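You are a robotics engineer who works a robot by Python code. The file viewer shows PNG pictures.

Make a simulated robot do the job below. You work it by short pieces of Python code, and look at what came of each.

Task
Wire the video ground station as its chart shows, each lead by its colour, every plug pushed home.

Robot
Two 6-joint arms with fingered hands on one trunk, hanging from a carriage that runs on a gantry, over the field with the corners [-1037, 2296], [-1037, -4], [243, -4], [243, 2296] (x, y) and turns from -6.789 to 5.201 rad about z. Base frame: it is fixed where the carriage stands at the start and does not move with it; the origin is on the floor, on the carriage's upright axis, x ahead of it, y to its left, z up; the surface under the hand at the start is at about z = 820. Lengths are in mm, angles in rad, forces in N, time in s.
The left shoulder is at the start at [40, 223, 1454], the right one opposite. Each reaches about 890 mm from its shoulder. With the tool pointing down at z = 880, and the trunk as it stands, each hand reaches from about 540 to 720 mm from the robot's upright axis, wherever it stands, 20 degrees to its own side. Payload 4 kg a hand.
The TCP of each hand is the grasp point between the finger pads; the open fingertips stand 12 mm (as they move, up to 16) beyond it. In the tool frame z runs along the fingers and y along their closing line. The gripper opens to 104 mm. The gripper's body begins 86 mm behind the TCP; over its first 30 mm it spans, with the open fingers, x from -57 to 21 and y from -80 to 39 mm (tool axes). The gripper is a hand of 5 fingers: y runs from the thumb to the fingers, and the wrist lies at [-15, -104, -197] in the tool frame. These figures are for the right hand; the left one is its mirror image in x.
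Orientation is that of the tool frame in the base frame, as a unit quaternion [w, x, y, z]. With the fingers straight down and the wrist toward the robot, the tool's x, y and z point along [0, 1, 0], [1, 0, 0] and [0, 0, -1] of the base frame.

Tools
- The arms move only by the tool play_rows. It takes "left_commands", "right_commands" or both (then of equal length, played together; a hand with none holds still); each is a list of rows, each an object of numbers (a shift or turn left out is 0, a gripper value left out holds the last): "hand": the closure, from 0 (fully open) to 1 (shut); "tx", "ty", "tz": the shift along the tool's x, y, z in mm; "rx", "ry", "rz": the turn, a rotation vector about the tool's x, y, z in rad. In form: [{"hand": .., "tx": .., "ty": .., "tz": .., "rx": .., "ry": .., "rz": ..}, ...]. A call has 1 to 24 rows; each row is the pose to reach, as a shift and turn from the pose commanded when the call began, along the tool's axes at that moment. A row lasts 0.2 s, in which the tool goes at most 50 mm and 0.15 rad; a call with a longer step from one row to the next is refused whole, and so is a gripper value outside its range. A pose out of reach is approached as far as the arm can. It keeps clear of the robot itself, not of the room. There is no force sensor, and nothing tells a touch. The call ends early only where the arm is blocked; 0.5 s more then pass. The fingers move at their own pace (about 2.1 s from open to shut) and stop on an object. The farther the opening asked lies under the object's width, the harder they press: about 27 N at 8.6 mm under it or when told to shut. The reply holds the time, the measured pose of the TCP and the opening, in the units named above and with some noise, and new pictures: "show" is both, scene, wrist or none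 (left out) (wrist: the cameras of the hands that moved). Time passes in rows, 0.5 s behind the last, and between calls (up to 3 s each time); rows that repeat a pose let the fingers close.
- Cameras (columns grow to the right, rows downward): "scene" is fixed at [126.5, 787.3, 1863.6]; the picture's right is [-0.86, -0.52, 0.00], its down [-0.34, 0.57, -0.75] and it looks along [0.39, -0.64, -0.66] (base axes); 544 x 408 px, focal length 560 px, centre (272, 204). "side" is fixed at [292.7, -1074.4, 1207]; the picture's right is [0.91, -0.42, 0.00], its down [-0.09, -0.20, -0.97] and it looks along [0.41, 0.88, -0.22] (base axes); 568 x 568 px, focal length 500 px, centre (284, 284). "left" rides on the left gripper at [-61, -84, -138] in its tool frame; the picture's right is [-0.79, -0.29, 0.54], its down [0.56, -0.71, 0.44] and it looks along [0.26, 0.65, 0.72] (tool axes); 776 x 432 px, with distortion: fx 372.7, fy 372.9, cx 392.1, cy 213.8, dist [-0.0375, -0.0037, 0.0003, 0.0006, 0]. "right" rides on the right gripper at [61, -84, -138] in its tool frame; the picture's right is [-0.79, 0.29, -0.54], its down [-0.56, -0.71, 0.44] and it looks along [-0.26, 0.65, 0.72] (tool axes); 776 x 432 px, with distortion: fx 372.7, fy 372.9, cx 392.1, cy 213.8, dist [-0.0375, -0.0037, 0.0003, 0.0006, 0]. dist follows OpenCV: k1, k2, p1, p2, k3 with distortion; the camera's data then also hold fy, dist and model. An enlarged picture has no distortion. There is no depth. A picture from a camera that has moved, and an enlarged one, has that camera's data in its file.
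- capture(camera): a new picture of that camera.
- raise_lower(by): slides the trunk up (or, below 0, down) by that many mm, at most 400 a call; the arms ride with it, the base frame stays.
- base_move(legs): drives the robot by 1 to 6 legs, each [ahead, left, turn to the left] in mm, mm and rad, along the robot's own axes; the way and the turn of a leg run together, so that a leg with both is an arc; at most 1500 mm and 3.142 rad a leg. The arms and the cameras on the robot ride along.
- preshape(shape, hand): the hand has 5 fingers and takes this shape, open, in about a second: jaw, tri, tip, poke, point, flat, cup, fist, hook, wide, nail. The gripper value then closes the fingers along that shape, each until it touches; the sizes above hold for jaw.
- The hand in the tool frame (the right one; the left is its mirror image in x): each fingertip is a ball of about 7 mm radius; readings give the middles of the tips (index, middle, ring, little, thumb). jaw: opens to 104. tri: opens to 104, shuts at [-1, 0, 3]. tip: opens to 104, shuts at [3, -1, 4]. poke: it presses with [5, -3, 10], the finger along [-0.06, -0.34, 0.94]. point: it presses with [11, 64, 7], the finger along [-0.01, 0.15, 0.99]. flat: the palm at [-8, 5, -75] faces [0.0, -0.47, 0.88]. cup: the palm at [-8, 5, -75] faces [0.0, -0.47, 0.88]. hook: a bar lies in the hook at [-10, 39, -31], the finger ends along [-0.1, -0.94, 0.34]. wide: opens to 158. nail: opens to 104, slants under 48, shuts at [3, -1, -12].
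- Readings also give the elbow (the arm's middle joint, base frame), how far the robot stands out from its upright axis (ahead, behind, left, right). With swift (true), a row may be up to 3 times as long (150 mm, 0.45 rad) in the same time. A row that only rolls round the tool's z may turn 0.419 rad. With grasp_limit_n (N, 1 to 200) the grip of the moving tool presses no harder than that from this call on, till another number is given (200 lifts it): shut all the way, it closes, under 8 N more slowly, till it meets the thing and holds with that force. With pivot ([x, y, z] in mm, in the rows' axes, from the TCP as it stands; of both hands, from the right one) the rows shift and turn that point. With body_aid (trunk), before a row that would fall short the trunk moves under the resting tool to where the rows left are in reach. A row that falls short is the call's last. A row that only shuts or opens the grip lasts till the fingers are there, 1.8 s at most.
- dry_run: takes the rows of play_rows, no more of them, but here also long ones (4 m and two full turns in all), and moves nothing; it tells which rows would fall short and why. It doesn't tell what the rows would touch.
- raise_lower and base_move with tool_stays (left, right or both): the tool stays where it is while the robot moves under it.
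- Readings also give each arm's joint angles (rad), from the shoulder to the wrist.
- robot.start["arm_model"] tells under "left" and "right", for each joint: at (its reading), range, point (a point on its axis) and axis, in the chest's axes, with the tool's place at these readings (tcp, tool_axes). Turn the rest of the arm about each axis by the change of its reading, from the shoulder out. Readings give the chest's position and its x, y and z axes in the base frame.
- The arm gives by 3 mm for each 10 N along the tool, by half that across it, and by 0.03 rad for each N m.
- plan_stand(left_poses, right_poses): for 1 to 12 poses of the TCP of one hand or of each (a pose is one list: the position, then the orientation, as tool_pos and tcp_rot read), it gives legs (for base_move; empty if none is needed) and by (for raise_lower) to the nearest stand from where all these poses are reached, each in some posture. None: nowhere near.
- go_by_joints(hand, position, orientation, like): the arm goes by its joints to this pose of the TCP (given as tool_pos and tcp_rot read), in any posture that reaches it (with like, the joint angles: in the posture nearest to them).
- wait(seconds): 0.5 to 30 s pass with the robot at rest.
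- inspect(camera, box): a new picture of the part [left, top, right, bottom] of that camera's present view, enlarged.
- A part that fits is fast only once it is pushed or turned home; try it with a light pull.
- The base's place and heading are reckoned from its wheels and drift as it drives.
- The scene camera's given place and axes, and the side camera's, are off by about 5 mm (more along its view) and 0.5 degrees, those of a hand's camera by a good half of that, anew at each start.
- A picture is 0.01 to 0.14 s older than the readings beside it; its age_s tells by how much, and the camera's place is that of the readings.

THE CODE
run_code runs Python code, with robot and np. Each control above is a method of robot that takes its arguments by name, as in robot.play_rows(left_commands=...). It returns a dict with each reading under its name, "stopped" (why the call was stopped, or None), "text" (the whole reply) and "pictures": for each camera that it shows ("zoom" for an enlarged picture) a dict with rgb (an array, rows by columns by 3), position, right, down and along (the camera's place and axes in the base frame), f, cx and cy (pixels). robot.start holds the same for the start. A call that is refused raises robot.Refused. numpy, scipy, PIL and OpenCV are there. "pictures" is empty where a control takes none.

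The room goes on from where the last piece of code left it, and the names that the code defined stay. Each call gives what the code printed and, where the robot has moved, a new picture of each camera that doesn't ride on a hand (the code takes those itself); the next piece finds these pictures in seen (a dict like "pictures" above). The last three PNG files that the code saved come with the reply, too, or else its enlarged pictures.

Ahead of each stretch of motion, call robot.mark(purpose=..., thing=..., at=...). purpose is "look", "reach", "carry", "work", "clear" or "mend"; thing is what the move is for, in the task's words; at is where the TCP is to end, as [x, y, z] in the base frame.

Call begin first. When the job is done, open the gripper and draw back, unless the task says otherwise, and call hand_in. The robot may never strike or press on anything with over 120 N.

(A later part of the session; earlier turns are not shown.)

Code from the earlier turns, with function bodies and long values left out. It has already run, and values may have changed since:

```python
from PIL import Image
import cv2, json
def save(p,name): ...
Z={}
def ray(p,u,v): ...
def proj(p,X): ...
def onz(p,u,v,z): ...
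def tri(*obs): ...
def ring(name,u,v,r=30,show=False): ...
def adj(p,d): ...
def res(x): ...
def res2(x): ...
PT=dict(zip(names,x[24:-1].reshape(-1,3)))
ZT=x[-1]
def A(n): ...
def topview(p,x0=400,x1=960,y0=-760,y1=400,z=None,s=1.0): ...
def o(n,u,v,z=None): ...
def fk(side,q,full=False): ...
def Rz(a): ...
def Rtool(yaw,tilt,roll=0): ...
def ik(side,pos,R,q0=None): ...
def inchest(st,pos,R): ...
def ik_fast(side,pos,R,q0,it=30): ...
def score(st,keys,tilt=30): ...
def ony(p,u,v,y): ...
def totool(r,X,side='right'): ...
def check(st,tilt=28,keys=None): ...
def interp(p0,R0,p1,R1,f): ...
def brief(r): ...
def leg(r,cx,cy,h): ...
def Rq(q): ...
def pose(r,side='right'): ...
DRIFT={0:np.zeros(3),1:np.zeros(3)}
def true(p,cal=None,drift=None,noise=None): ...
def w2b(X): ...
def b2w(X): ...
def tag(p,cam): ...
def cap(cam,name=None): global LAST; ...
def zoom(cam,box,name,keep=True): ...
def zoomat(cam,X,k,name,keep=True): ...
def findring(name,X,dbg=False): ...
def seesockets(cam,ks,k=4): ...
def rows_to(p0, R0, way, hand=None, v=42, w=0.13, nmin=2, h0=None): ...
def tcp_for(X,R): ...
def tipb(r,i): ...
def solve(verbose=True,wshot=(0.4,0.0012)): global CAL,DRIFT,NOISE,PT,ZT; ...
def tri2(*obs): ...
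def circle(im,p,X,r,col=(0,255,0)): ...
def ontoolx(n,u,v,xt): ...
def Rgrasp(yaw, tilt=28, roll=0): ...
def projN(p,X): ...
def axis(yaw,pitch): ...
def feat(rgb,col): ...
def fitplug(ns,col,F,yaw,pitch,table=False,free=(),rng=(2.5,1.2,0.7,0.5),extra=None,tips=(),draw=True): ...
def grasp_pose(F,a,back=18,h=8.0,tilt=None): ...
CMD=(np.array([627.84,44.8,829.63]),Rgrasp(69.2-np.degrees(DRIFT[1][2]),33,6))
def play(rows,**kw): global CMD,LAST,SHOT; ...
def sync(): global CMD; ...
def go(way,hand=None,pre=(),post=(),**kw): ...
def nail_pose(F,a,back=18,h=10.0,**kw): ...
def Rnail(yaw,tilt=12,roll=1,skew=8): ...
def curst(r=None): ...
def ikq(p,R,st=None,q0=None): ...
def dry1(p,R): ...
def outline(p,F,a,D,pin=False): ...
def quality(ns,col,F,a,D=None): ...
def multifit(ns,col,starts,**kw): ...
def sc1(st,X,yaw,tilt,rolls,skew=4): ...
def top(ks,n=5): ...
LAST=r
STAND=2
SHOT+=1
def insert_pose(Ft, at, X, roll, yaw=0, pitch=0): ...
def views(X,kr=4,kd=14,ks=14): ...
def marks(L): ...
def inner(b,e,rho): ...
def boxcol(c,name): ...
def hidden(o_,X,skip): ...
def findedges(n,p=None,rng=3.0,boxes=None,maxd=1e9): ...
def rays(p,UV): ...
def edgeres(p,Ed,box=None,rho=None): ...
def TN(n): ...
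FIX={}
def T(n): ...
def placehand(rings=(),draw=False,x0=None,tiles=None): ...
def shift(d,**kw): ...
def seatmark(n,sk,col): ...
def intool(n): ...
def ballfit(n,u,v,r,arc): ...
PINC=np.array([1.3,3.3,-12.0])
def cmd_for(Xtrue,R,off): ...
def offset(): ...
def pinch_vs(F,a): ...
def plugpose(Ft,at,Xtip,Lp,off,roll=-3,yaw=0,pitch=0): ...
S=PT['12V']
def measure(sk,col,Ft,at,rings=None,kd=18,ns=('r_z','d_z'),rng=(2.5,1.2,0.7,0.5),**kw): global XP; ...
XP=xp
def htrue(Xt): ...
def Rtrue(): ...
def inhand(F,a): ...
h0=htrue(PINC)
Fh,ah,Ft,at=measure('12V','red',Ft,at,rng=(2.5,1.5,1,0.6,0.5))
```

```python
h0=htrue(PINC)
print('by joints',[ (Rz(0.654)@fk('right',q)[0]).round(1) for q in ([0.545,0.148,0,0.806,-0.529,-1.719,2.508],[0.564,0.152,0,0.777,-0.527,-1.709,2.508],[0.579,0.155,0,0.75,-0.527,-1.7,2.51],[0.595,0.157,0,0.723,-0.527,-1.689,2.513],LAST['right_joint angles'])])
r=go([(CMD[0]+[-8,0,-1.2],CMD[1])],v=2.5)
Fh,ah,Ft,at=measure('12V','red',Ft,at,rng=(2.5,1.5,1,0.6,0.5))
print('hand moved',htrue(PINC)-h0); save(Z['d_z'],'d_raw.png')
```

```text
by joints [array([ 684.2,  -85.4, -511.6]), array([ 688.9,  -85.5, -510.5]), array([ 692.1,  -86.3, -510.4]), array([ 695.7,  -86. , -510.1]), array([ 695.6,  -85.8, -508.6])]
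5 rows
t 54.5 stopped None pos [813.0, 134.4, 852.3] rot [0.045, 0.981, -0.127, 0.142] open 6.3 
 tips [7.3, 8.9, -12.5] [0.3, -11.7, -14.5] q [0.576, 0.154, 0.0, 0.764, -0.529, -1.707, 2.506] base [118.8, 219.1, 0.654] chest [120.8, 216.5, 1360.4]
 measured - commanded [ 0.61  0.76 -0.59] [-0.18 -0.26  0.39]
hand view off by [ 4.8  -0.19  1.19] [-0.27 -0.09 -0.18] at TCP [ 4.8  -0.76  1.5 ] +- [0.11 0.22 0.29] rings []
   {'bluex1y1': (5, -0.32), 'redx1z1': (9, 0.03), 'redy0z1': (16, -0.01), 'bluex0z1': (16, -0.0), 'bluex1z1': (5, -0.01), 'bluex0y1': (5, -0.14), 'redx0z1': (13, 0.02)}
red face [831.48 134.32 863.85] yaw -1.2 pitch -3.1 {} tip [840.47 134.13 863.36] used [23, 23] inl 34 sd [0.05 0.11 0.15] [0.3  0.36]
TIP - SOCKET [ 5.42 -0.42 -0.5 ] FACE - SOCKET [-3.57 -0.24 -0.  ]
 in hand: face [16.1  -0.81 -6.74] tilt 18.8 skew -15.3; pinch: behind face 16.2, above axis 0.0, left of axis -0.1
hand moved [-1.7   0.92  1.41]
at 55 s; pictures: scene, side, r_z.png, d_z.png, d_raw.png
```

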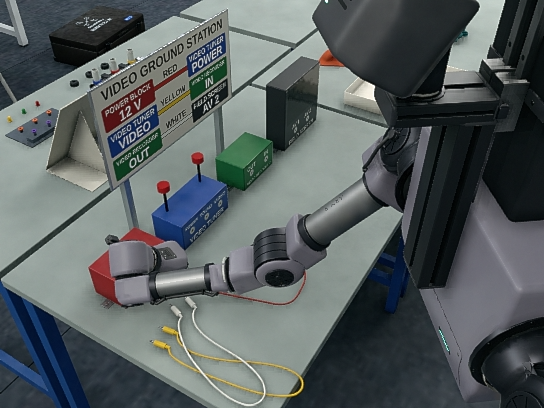

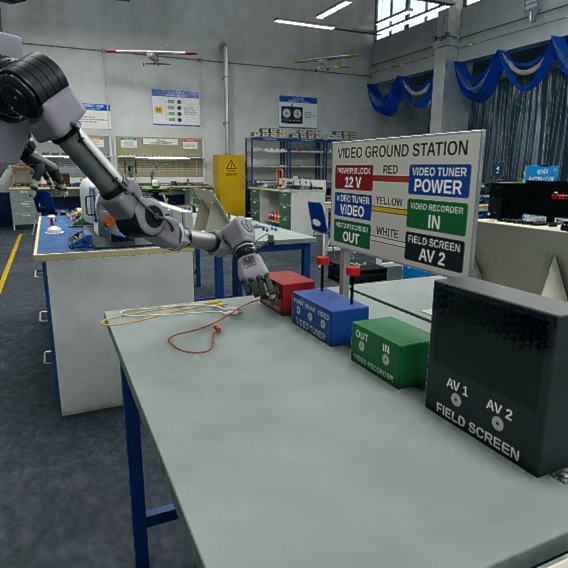

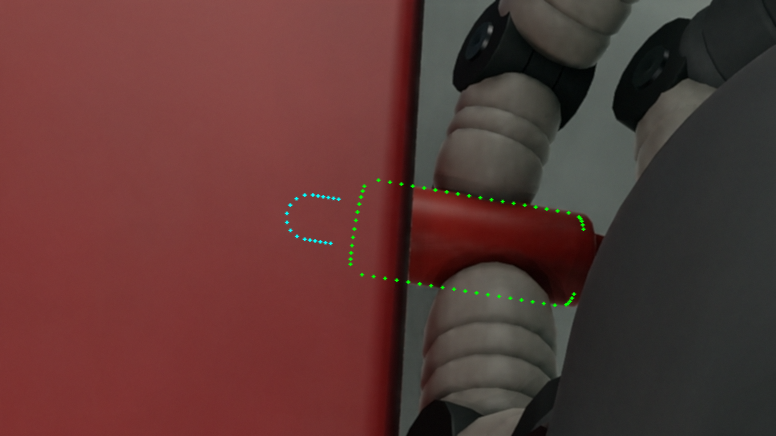

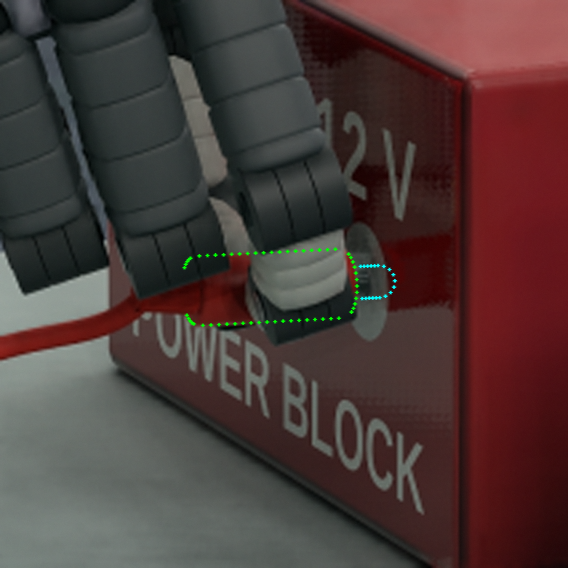

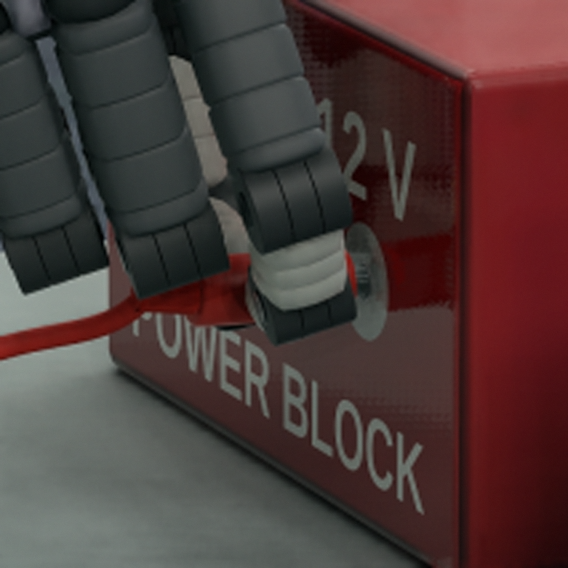

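```python
zoom('right',[330,290,470,400],'r_th'); 
zoomat('side',S-[24,0,0],24,'d_t',False)
im=np.clip((Z['d_t']['rgb']/255.)**0.7*255*1.15,0,255).astype('u1'); im2=im.copy()
for s_,c in [(-28,(0,255,0)),(-38,(0,255,255)),(0,(255,255,0))]:
    for dx in (0,-5):
        q=proj(T('d_t'),S+[s_+dx,0,0]); cv2.drawMarker(im2,(int(round(q[0])),int(round(q[1]))),c,0 if dx==0 else 1,11,1)
Image.fromarray(cv2.resize(np.hstack([im[180:400,:420],im2[180:400,:420]]),None,fx=1.8,fy=1.8,interpolation=cv2.INTER_CUBIC)).save('d_tb.png')
```

```text
at 55 s; pictures: r_th.png, d_tb.png
```

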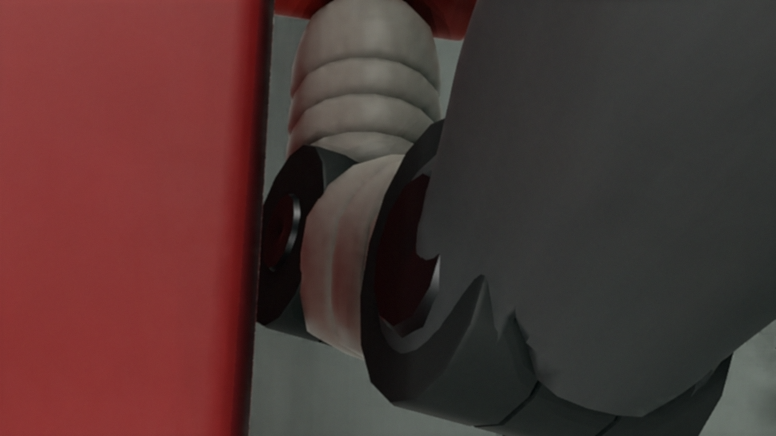

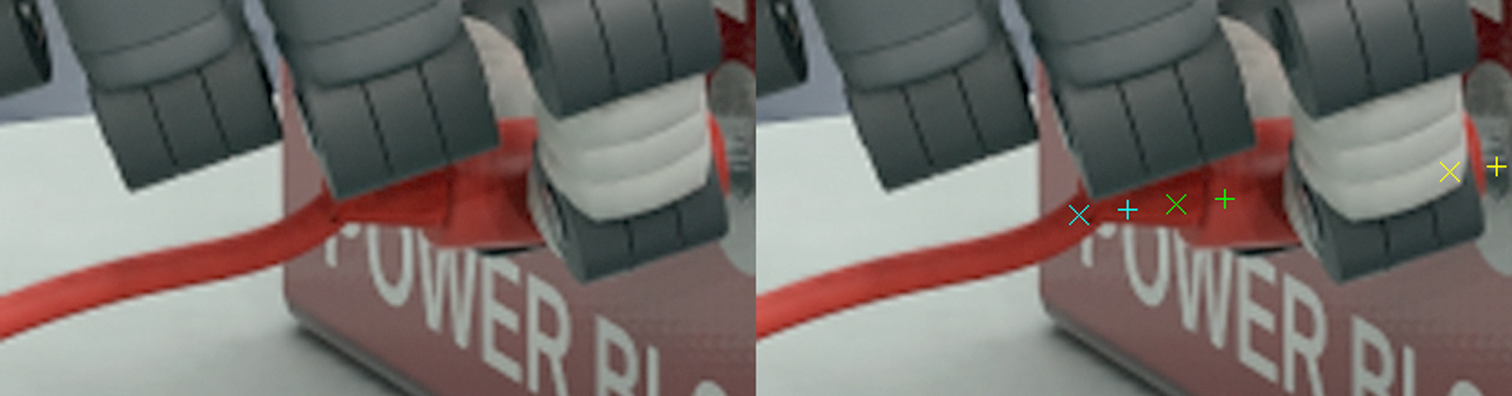

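```python
def seatview(sk,name='d_tb'):
    S=PT[sk]; zoomat('side',S-[24,0,0],24,'d_t',False)
    im=np.clip((Z['d_t']['rgb']/255.)**0.7*255*1.15,0,255).astype('u1'); im2=im.copy()
    for s_,c in [(-28,(0,255,0)),(-38,(0,255,255)),(0,(255,255,0))]:
        for dx in (0,-5):
            q=proj(T('d_t'),S+[s_+dx,0,0]); cv2.drawMarker(im2,(int(round(q[0])),int(round(q[1]))),c,0 if dx==0 else 1,11,1)
    v=int(proj(T('d_t'),S-[24,0,0])[1])
    Image.fromarray(cv2.resize(np.hstack([im[v-110:v+110,60:500],im2[v-110:v+110,60:500]]),None,fx=1.7,fy=1.7,interpolation=cv2.INTER_CUBIC)).save(name+'.png')
h0=htrue(PINC)
r=go([(CMD[0]+[13,0,0.3],CMD[1])],v=3,hand=1.0,grasp_limit_n=18)
placehand(x0=XP); print('hand moved',htrue(PINC)-h0,'pinch to socket',htrue(PINC)-S)
zoom('right',[300,220,500,400],'r_th'); seatview('12V')
```

```text
6 rows
t 55.9 stopped None pos [818.3, 134.0, 852.0] rot [0.044, 0.981, -0.129, 0.139] open 7.2 
 tips [7.4, 7.9, -13.2] [0.3, -11.7, -14.5] q [0.611, 0.159, 0.0, 0.7, -0.527, -1.681, 2.513] base [118.6, 219.2, 0.654] chest [118.6, 218.1, 1360.8]
 measured - commanded [-7.09  0.36 -1.19] [0.01 0.05 0.17]
hand view off by [4.1  0.51 0.05] [-0.18 -0.06 -0.27] at TCP [3.88 0.24 0.26] +- [0.11 0.2  0.26] rings []
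   {'bluex1y1': (5, -0.31), 'redx1z1': (10, 0.03), 'redy0z1': (16, -0.0), 'bluex0z1': (16, -0.01), 'bluex1z1': (7, -0.0), 'bluex0y1': (5, -0.17), 'redx0z1': (13, 0.03)}
hand moved [ 5.46 -0.34 -1.83] pinch to socket [-14.31  -0.28  -0.9 ]
at 56 s; pictures: scene, side, r_th.png, d_tb.png
```

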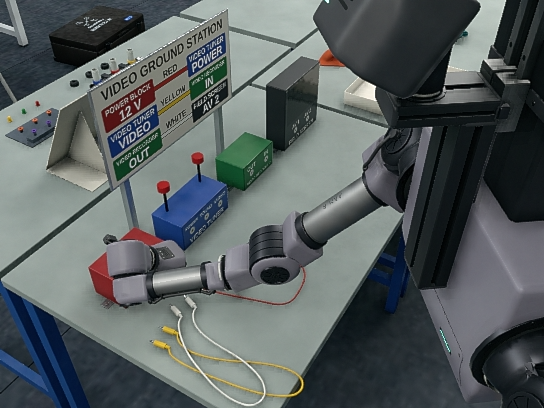

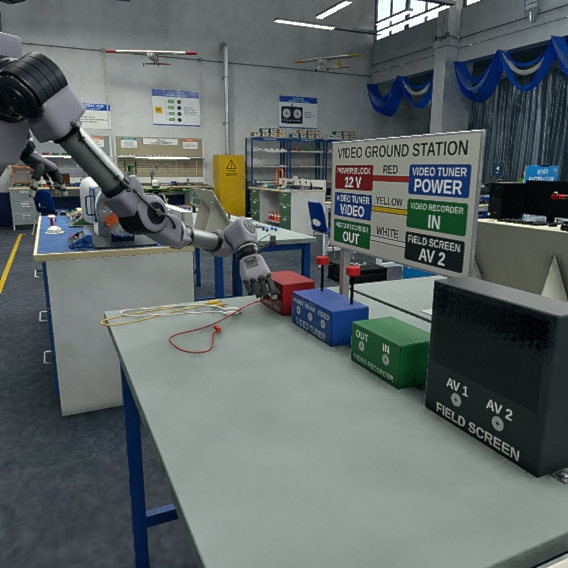

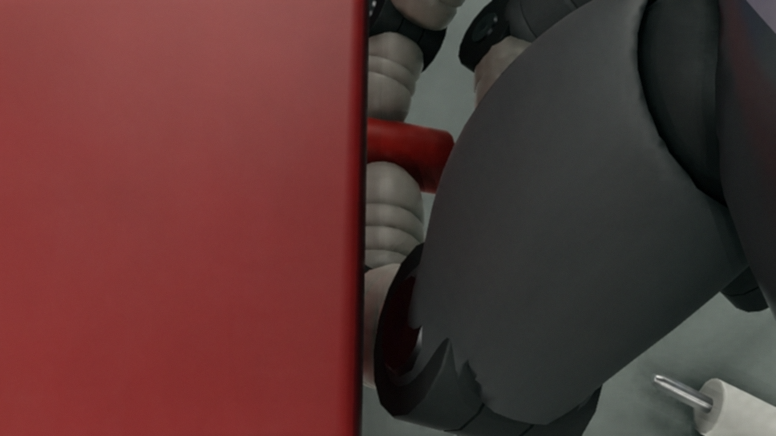

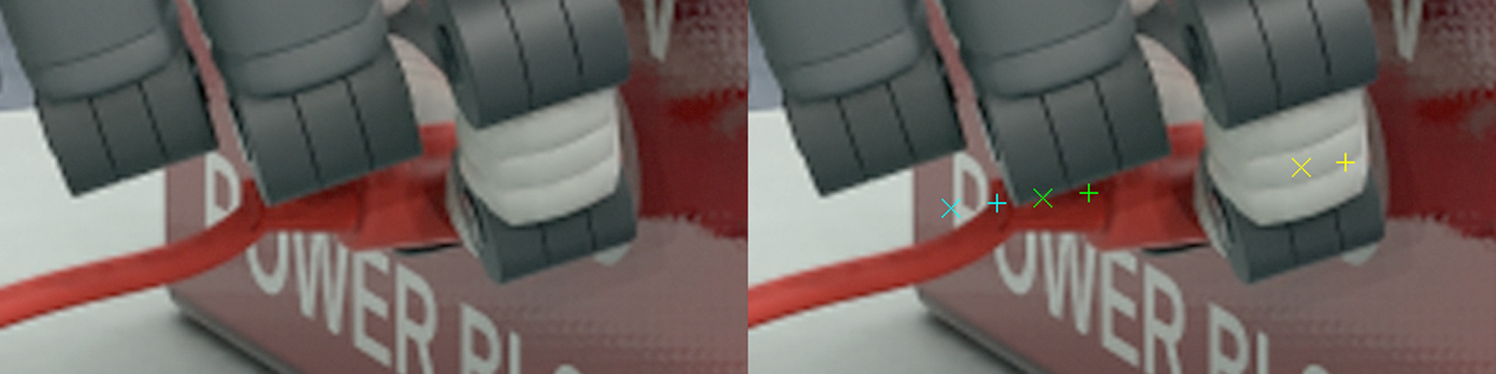

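```python
h0=htrue(PINC)
r=go([(CMD[0]+[-10.8,0,-0.6],CMD[1])],v=3.5)
placehand(x0=XP); print('hand moved',htrue(PINC)-h0,'pinch to socket',htrue(PINC)-S)
seatview('12V')
```

```text
4 rows
t 56.9 stopped None pos [816.5, 134.4, 853.0] rot [0.044, 0.981, -0.128, 0.142] open 6.3 
 tips [6.8, 8.0, -12.6] [1.5, -12.4, -14.0] q [0.583, 0.157, 0.0, 0.752, -0.527, -1.698, 2.506] base [118.9, 219.2, 0.654] chest [121.8, 216.9, 1361.3]
 measured - commanded [1.91 0.76 0.41] [-0.05 -0.28  0.3 ]
hand view off by [ 5.33  0.03 -0.68] [-0.16 -0.12 -0.13] at TCP [ 5.45 -0.3  -0.54] +- [0.12 0.22 0.28] rings []
   {'bluex1y1': (5, -0.32), 'redx1z1': (9, 0.02), 'redy0z1': (16, -0.0), 'bluex0z1': (16, -0.0), 'bluex1z1': (7, -0.01), 'bluex0y1': (5, -0.15), 'redx0z1': (12, 0.02)}
hand moved [-2.32 -0.08  1.52] pinch to socket [-16.63  -0.37   0.62]
at 57 s; pictures: scene, side, d_tb.png
```

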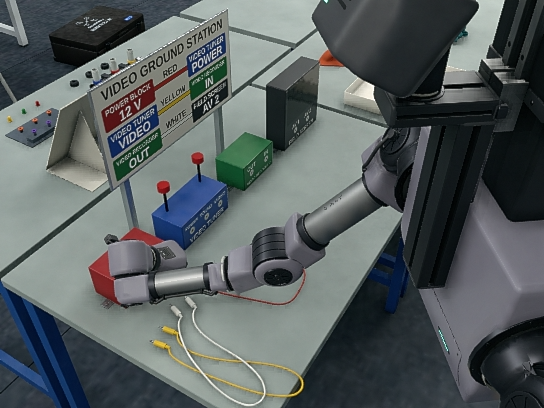

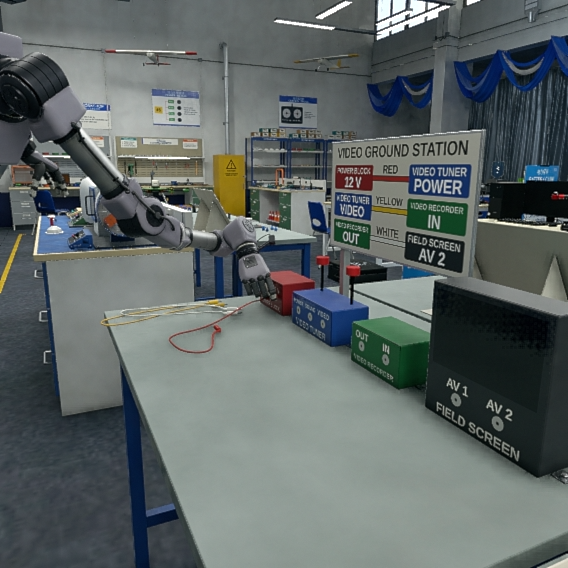

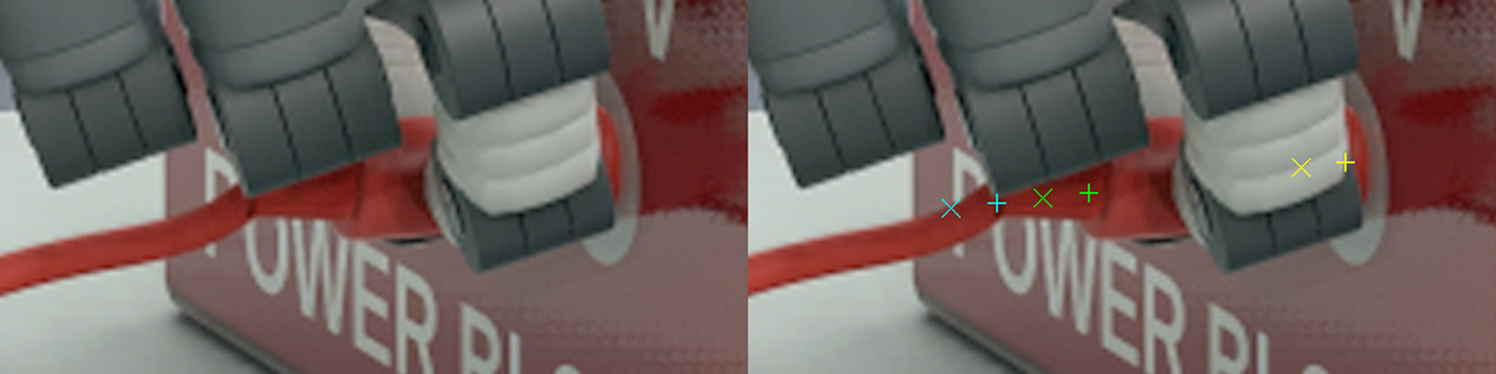

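```python
def showtop(ns,x0,x1,y0,y1,s=2,z=None,name='top'):
    ims=[topview(T(n),x0,x1,y0,y1,z=z,s=s) for n in ns]; Image.fromarray(np.hstack(ims) if ims[0].shape[1]<800 else np.vstack(ims)).save(name+'.png')
zoomat('side',[640,40,826],9,'d_z'); zoomat('scene',[620,20,826],5,'s_z')
zoomat('side',[640,0,826],3.5,'d_w',False); showtop(['d_w'],420,860,-220,220,s=1.6,z=ZT+2.5)
```

```text
at 57 s; pictures: d_z.png, s_z.png, top.png
```

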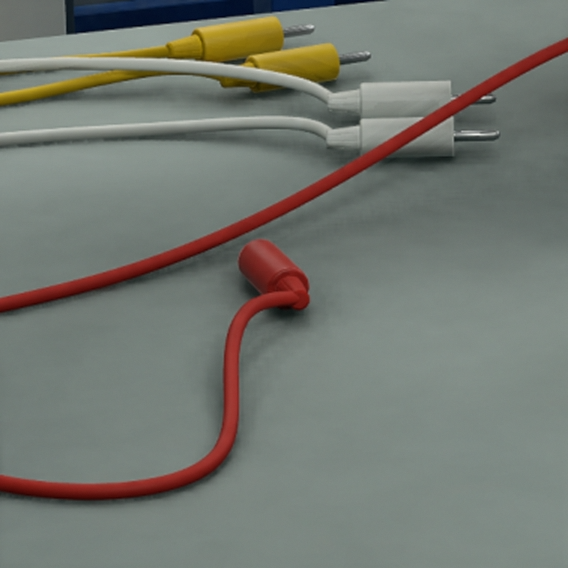

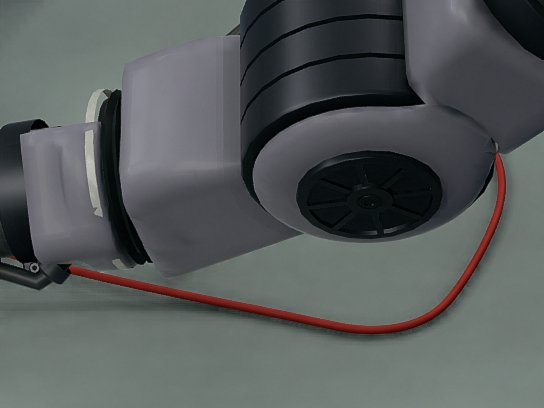

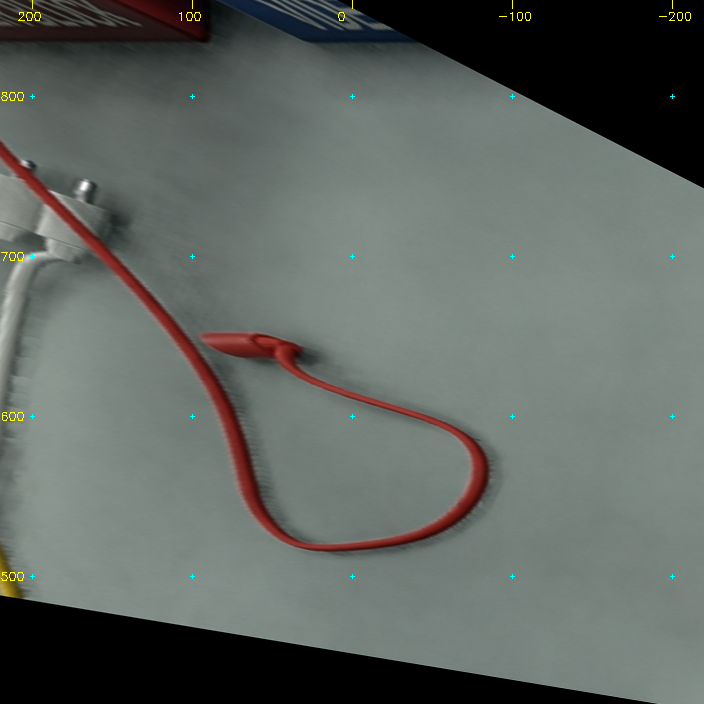

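```python
Fr,ar=fitplug(['d_z'],'red',np.array([637,60,ZT+5.9]),93,0,table=True,rng=(3,2,1,0.6),draw=False)
OFF=np.array([3.0,0,0])
def pick_pose(F,a,h,back=20,tilt=15,skew=15,roll=0,off=None):
    yaw=np.degrees(np.arctan2(a[1],a[0])-DRIFT[STAND][2]); R=Rnail(yaw,tilt,roll,skew); X=np.array(F)-back*np.array(a); X[2]=ZT+h
    return cmd_for(X,R,OFF if off is None else off),R
robot.mark(purpose='clear',thing='red plug in 12 V',at=(CMD[0]+[-18,0,32]).tolist())
r=go([(CMD[0]+[-4,0,10],CMD[1]),(CMD[0]+[-18,0,32],CMD[1])],hand=0.76,pre=[{'tx':0.01,'hand':0.76}]*2,v=14)
zoomat('side',S-[20,0,0],16,'d_seat'); zoomat('right',S-[15,0,0],3,'r_seat')
ph,Rh=pick_pose(Fr,ar,32); m=interp(*CMD,ph,Rh,0.5)
robot.mark(purpose='reach',thing='red lead, plug for tuner POWER',at=pick_pose(Fr,ar,9)[0].tolist())
r=go([(m[0]+[0,0,25],m[1]),(ph,Rh)],hand=0.8,v=30,w=0.125)
placehand(x0=np.array([3,0,0,0,0,0.]),rings=['5V','POWER','SOUND','VIDEO','OUT','IN'])
zoomat('right',Fr-12*ar,3,'r_z'); zoomat('scene',Fr-12*ar,12,'s_z',False); zoomat('side',Fr-12*ar,14,'d_z',False)
Fr,ar=fitplug(['r_z','s_z','d_z'],'red',Fr,np.degrees(np.arctan2(ar[1],ar[0])),0,table=True,rng=(5,3,1.5,0.7,0.5),draw=False); pinch_vs(Fr,ar)
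```

```text
red face [641.36  66.74 825.78] yaw 89.5 pitch 0.2 {} tip [641.45  75.74 825.8 ] used [52] inl 45 sd [0.11 0.37 0.1 ] [0.25 0.15]
5 rows
t 59.4 stopped None pos [797.0, 133.5, 884.4] rot [0.044, 0.981, -0.129, 0.141] open 25.1 
 tips [7.5, 19.0, -11.9] [1.4, -20.7, -13.3] q [0.494, 0.152, 0.0, 1.004, -0.538, -1.848, 2.433] base [118.7, 219.2, 0.654] chest [121.4, 216.7, 1361.3]
 measured - commanded [ 0.41 -0.14 -0.19] [-0.02 -0.18  0.18]
13 rows
t 62.4 stopped None pos [637.0, 47.2, 840.6] rot [-0.103, 0.787, 0.602, 0.08] open 20.1 
 tips [6.6, 17.3, -11.6] [0.1, -18.9, -12.4] q [-0.654, 0.62, 0.0, 1.981, -0.072, -0.892, 1.538] base [118.7, 219.2, 0.654] chest [121.5, 216.7, 1361.3]
 measured - commanded [2.05 0.1  0.42] [-0.   -0.06  0.32]
hand view off by [-1.76 -0.94  0.96] [-0.01 -0.1  -0.08] at TCP [-1.54 -1.05  1.08] +- [0.54 0.31 0.77] rings [('POWER', [0.2, 0.0]), ('SOUND', [-0.1, -0.1]), ('VIDEO', [-0.4, -0.1]), ('OUT', [-0.1, -0.1])]
   {'bluex1y1': (4, -0.04), 'bluey0z1': (4, -0.74), 'bluex0y0': (6, -0.96)}
red face [641.28  66.55 825.84] yaw 89.2 pitch 0.1 {} tip [641.4   75.55 825.86] used [37, 37, 51] inl 104 sd [0.04 0.05 0.05] [0.14 0.13]
pinch: behind face 20.5, above axis 26.0, left of axis 2.4
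at 62 s; pictures: scene, side, d_seat.png, r_seat.png, r_z.png
```

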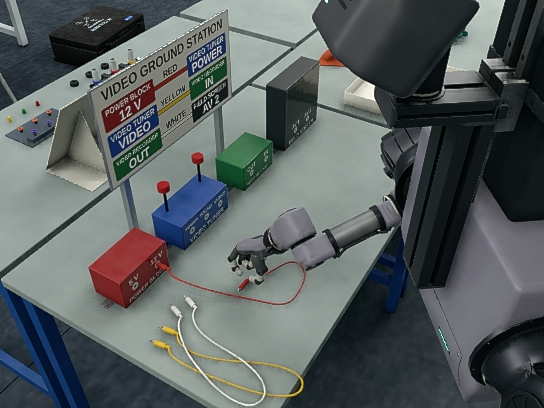

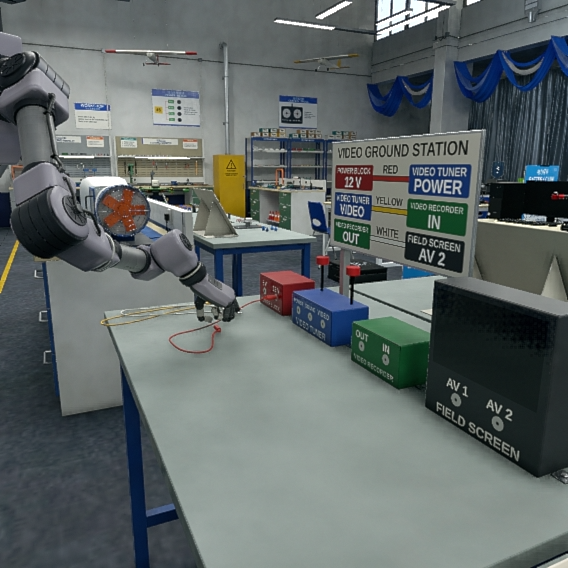

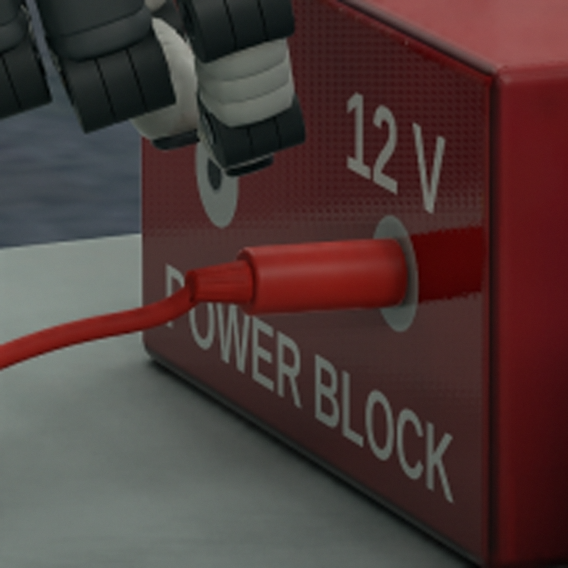

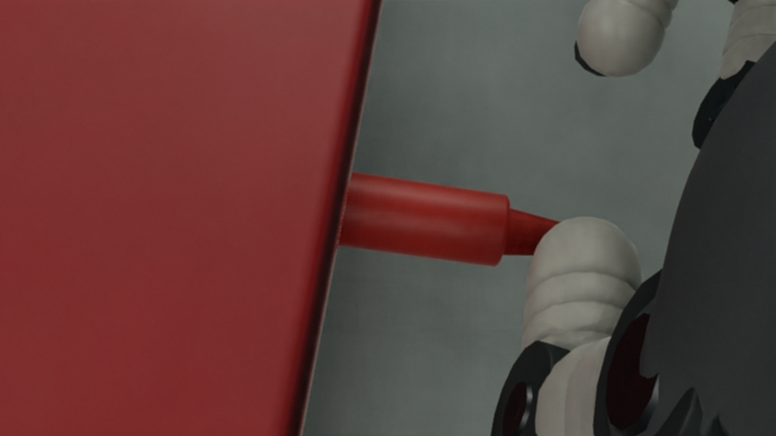

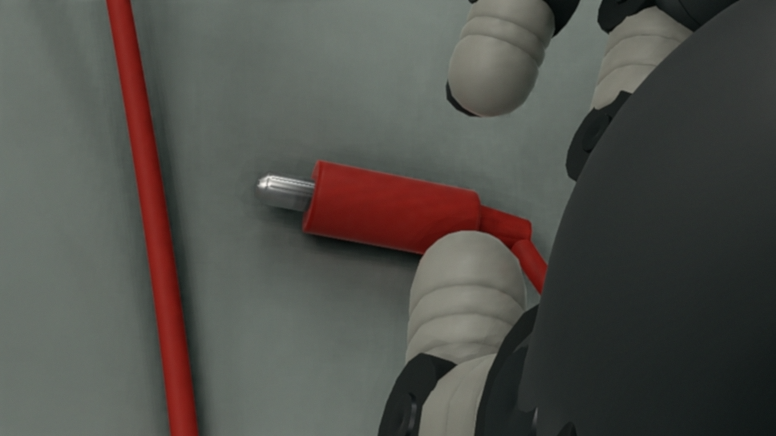

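```python
def to_pinch(F,a,back,above):
    up=np.array([0,0,1.])-a*a[2]; up/=np.linalg.norm(up); return F-back*a+above*up-htrue(PINC)
def depth_in_pinch(F,a,guess=None):
    # how far the plug's axis lies beyond the line of the tips, from the thumb ball and the plug in the hand view
    p=T('r_z'); q=proj(p,htrue([-2.3,-7.5,-12.6])); k=p['f']/((htrue(PINC)-p['position'])@p['along'])
    c=ballfit('r_z',q[0],q[1],8.2*k,(185,355)); o_,d=ray(p,c[0],c[1]); n=np.cross(d,a); n/=np.linalg.norm(n); dist=abs((F-o_)@n)
    y=Rtrue()@[0.28,0.96,0]; y-=a*(a@y); y/=np.linalg.norm(y); ang=np.arccos(abs(n@y)); w=np.arccos(min(1,dist/11.6))-ang
    print('thumb ball',c,'gap %.1f -> plug %.1f mm beyond the tips'%(dist,11.6*np.sin(w)))
d=to_pinch(Fr,ar,20.5,2.0); print(d); XP=FIX[('r',SHOT)].copy()
dd=Rz(-DRIFT[STAND][2])@d
r=go([(CMD[0]+[dd[0],dd[1],-10],CMD[1]),(CMD[0]+dd,CMD[1])],v=8,post=[1.0],grasp_limit_n=5)
def look_pinch(col,F,a,table=False,side=True,rings=('POWER','SOUND','VIDEO','OUT'),ns=('r_z','s_z','d_z'),rng=(3,1.5,0.7,0.5)):
    global XP
    placehand(x0=XP,rings=rings); XP=FIX[('r',SHOT)].copy()
    zoomat('right',F-14*a,3.5,'r_z',False); zoomat('scene',F-12*a,14,'s_z',False); zoomat('side',F-18*a,16,'d_z',False)
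    F,a=fitplug(list(ns),col,F,np.degrees(np.arctan2(a[1],a[0])),np.degrees(np.arcsin(a[2])),table=table,rng=rng)
    Ft,at=inhand(F,a); depth_in_pinch(F,a); return F,a,Ft,at
Fh,ah,Ft,at=look_pinch('red',Fr,ar)
```

```text
[  2.36   0.   -23.99]
5 rows
t 64.5 stopped None pos [637.9, 47.5, 816.7] rot [-0.104, 0.789, 0.601, 0.079] open 8.0 
 tips [7.6, 8.2, -11.9] [0.3, -12.9, -13.6] q [-0.606, 0.546, 0.0, 1.897, -0.089, -0.846, 1.475] base [118.7, 219.2, 0.654] chest [121.3, 216.8, 1361.3]
 measured - commanded [0.59 0.39 0.51] [0.   0.12 0.11]
hand view off by [-0.56 -1.1   0.34] [ 0.06  0.03 -0.16] at TCP [-0.76 -1.1   0.26] +- [1.17 0.59 1.04] rings [('POWER', [0.1, -0.1]), ('SOUND', [-0.1, -0.1]), ('VIDEO', [-0.2, -0.0])]
   {'bluex0y0': (4, -1.05)}
red face [640.26  66.91 823.11] yaw 86.1 pitch -6.1 {} tip [640.87  75.84 822.15] used [40, 40, 9] inl 58 sd [0.07 0.04 0.14] [0.18 0.32]
 in hand: face [18.05 -1.78 -2.02] tilt 21.3 skew -11.4; pinch: behind face 19.9, above axis 3.0, left of axis -1.7
thumb ball [422.51 308.28  63.97] gap 8.8 -> plug 4.1 mm beyond the tips
at 64 s; pictures: scene, side, r_z.png, s_z.png, d_z.png
```

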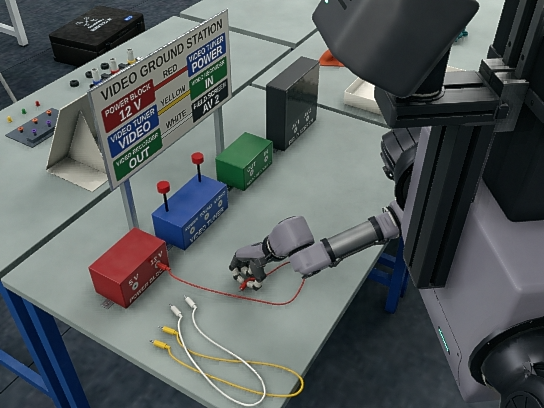

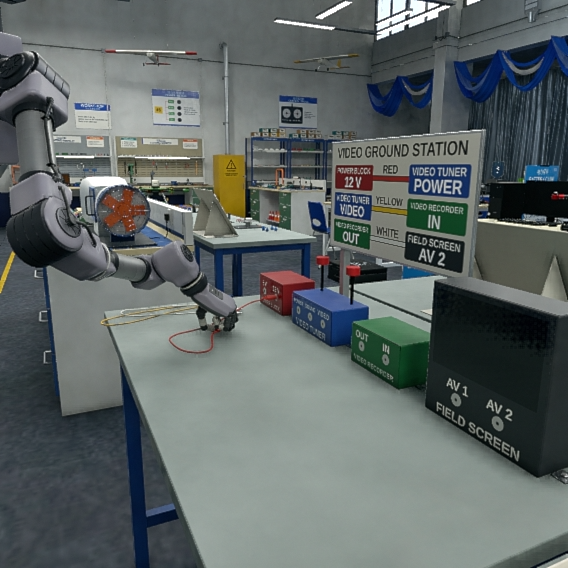

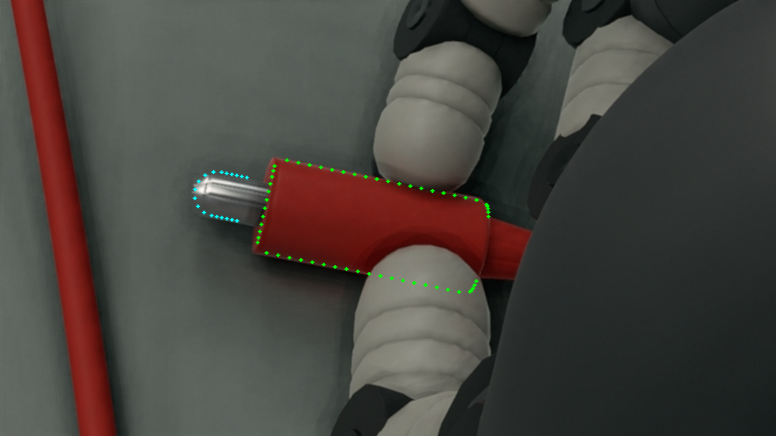

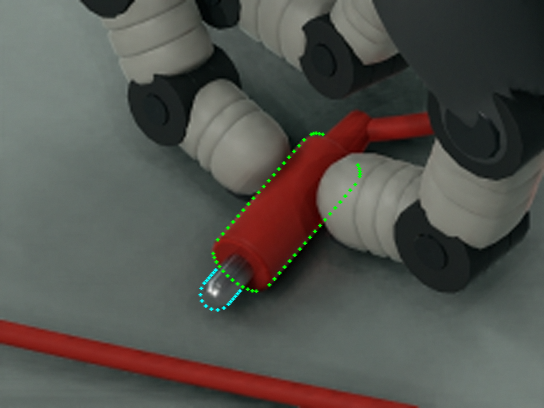

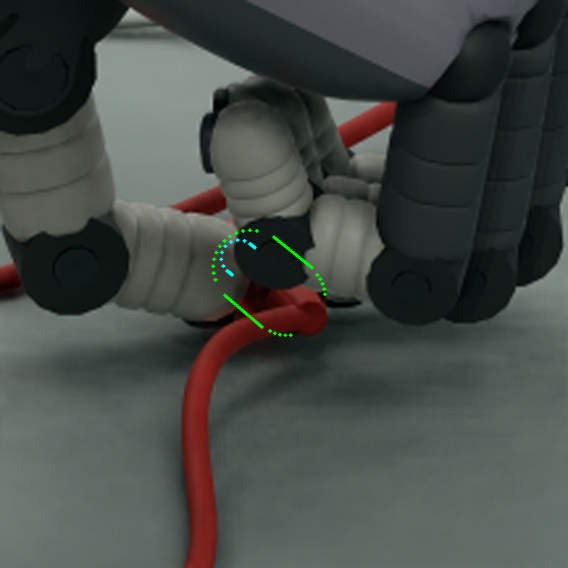

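```python
def gap():
    p=T('r_z'); q=proj(p,htrue([-2.3,-7.5,-12.6])); k=p['f']/((htrue(PINC)-p['position'])@p['along'])
    return ballfit('r_z',q[0],q[1],8.2*k,(185,355))
def depth_in_pinch(F,a):
    p=T('r_z'); c=gap(); o_,d=ray(p,c[0],c[1]); n=np.cross(d,a); n/=np.linalg.norm(n); dist=abs((F-o_)@n)
    y=Rtrue()@[0.28,0.96,0]; y-=a*(a@y); y/=np.linalg.norm(y); ang=np.arccos(abs(n@y)); w=np.arccos(min(1,dist/11.2))-ang
    print('thumb ball',c,'gap %.1f, view %.0f deg -> plug %.1f mm beyond the tips'%(dist,np.degrees(ang),11.2*np.sin(w)))
h0=htrue(PINC)
r=go([(CMD[0]+[0,0,-2.8],CMD[1])],hand=1.0,v=1.5,grasp_limit_n=1)
r=play([{'hand':1.0}],grasp_limit_n=6)
Fh,ah,Ft,at=look_pinch('red',Fr,ar,table=True,ns=('r_z','s_z')); save(Z['d_z'],'d_z.png'); print(htrue(PINC)-h0)
```

```text
2 rows
t 65.4 stopped None pos [638.2, 48.9, 816.1] rot [-0.104, 0.789, 0.6, 0.081] open 7.1 
 tips [7.6, 8.2, -11.9] [-0.2, -14.4, -13.5] q [-0.604, 0.541, 0.0, 1.892, -0.093, -0.84, 1.473] base [118.7, 219.2, 0.654] chest [121.6, 216.7, 1361.3]
 measured - commanded [0.89 1.79 2.71] [ 0.15 -0.04  0.  ]
t 66.1 stopped None pos [638.0, 48.9, 815.9] rot [-0.104, 0.789, 0.6, 0.081] open 7.4 
 tips [6.8, 8.6, -13.6] [0.8, -13.0, -13.9] q [-0.604, 0.541, 0.0, 1.892, -0.094, -0.84, 1.473] base [118.7, 219.2, 0.654] chest [121.5, 216.7, 1361.3]
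 measured - commanded [0.69 1.79 2.51] [ 0.15 -0.04  0.  ]
hand view off by [-0.58 -0.73  0.8 ] [ 0.12  0.02 -0.18] at TCP [-0.75 -0.61  0.7 ] +- [1.18 0.58 1.03] rings [('POWER', [0.1, -0.1]), ('SOUND', [-0.0, -0.1]), ('VIDEO', [-0.3, 0.0])]
   {'bluex0y0': (4, -0.95)}
red face [638.89  67.94 825.61] yaw 89.2 pitch 0.0 {} tip [639.02  76.94 825.62] used [38, 41] inl 32 sd [0.06 0.06 0.09] [0.2  0.17]
 in hand: face [19.45 -3.63 -5.8 ] tilt 15.1 skew -14.6; pinch: behind face 20.3, above axis 1.0, left of axis -2.1
thumb ball [424.44 306.47  63.46] gap 8.3, view 20 deg -> plug 4.2 mm beyond the tips
[ 0.05  0.24 -1.63]
at 66 s; pictures: scene, side, r_z.png, s_z.png, d_z.png
```

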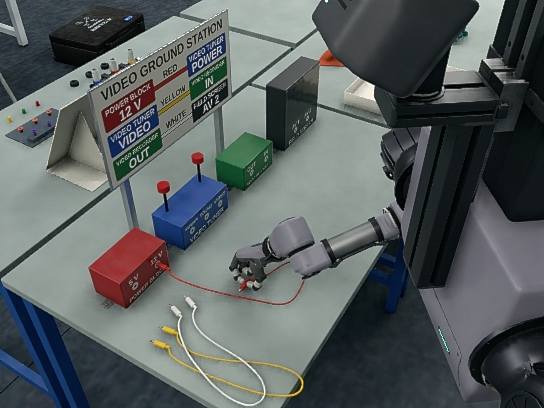

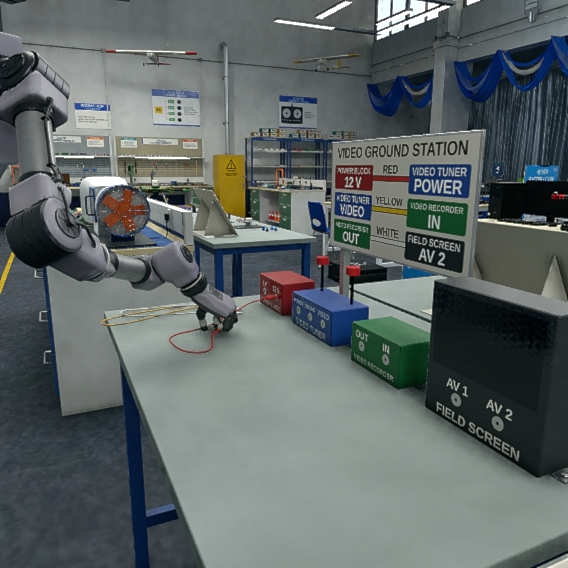

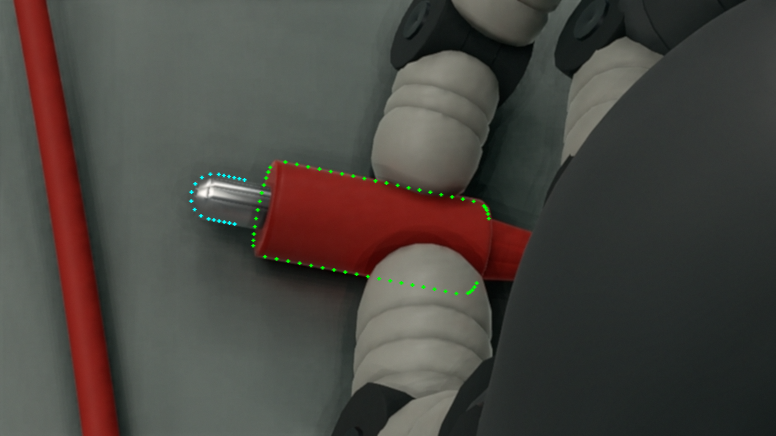

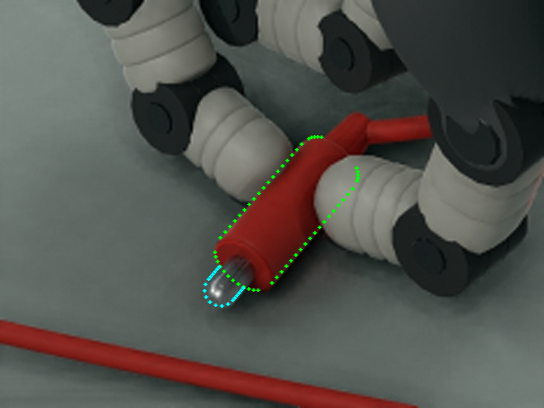

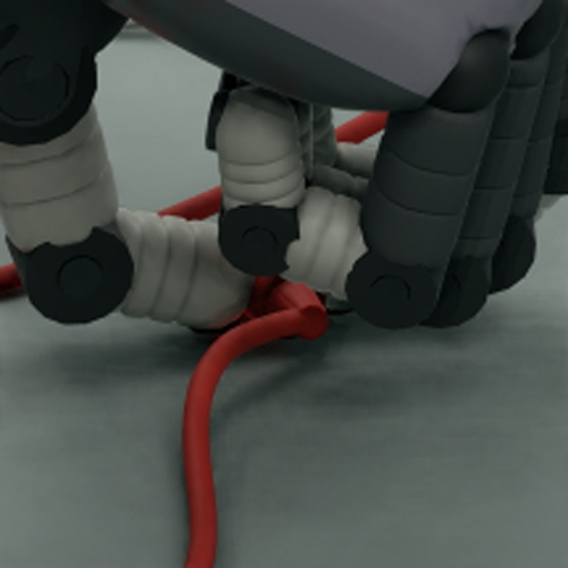

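```python
robot.mark(purpose='carry',thing='red lead, plug for tuner POWER',at=[800,-3,852])
r=go([(CMD[0]+[0,0,10],CMD[1])],v=5)
placehand(x0=XP,rings=['POWER','SOUND','VIDEO']); zoomat('right',htrue(Ft-14*at),3.5,'r_a'); zoomat('side',htrue(Ft-18*at),16,'d_a',False)
r=play([{'hand':1.0}],grasp_limit_n=18)
placehand(x0=XP,rings=['POWER','SOUND','VIDEO']); zoomat('right',htrue(Ft-14*at),3.5,'r_b'); zoomat('side',htrue(Ft-18*at),16,'d_b',False)
Image.fromarray(np.hstack([Z['d_a']['rgb'],Z['d_b']['rgb']])).save('d_ab.png')
```

```text
2 rows
t 67.0 stopped None pos [636.4, 48.1, 824.6] rot [-0.104, 0.788, 0.601, 0.08] open 6.7 
 tips [6.9, 7.8, -12.4] [-0.3, -12.2, -14.1] q [-0.621, 0.567, 0.0, 1.925, -0.084, -0.862, 1.492] base [118.7, 219.1, 0.654] chest [121.3, 216.8, 1361.3]
 measured - commanded [-0.91  0.99  1.21] [0.08 0.03 0.17]
hand view off by [ 0.06 -1.3  -0.79] [ 0.04  0.08 -0.13] at TCP [-0.24 -1.33 -0.91] +- [1.17 0.59 1.05] rings [('POWER', [0.2, 0.0]), ('SOUND', [-0.2, -0.1]), ('VIDEO', [-0.3, -0.2])]
   {'bluex0y0': (5, -1.0)}
t 67.6 stopped None pos [636.4, 48.0, 824.5] rot [-0.104, 0.788, 0.601, 0.08] open 5.4 
 tips [6.9, 6.6, -12.3] [-0.9, -11.1, -13.6] q [-0.621, 0.567, 0.0, 1.925, -0.084, -0.862, 1.492] base [118.7, 219.2, 0.654] chest [121.4, 216.8, 1361.3]
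 measured - commanded [-0.91  0.89  1.11] [0.08 0.03 0.17]
hand view off by [ 0.19 -0.95 -0.33] [ 0.06  0.05 -0.12] at TCP [-0.04 -0.92 -0.43] +- [1.17 0.59 1.05] rings [('POWER', [0.2, -0.0]), ('SOUND', [-0.1, -0.1]), ('VIDEO', [-0.3, -0.1])]
   {'bluex0y0': (5, -1.01)}
at 68 s; pictures: scene, side, r_a.png, r_b.png, d_ab.png
```

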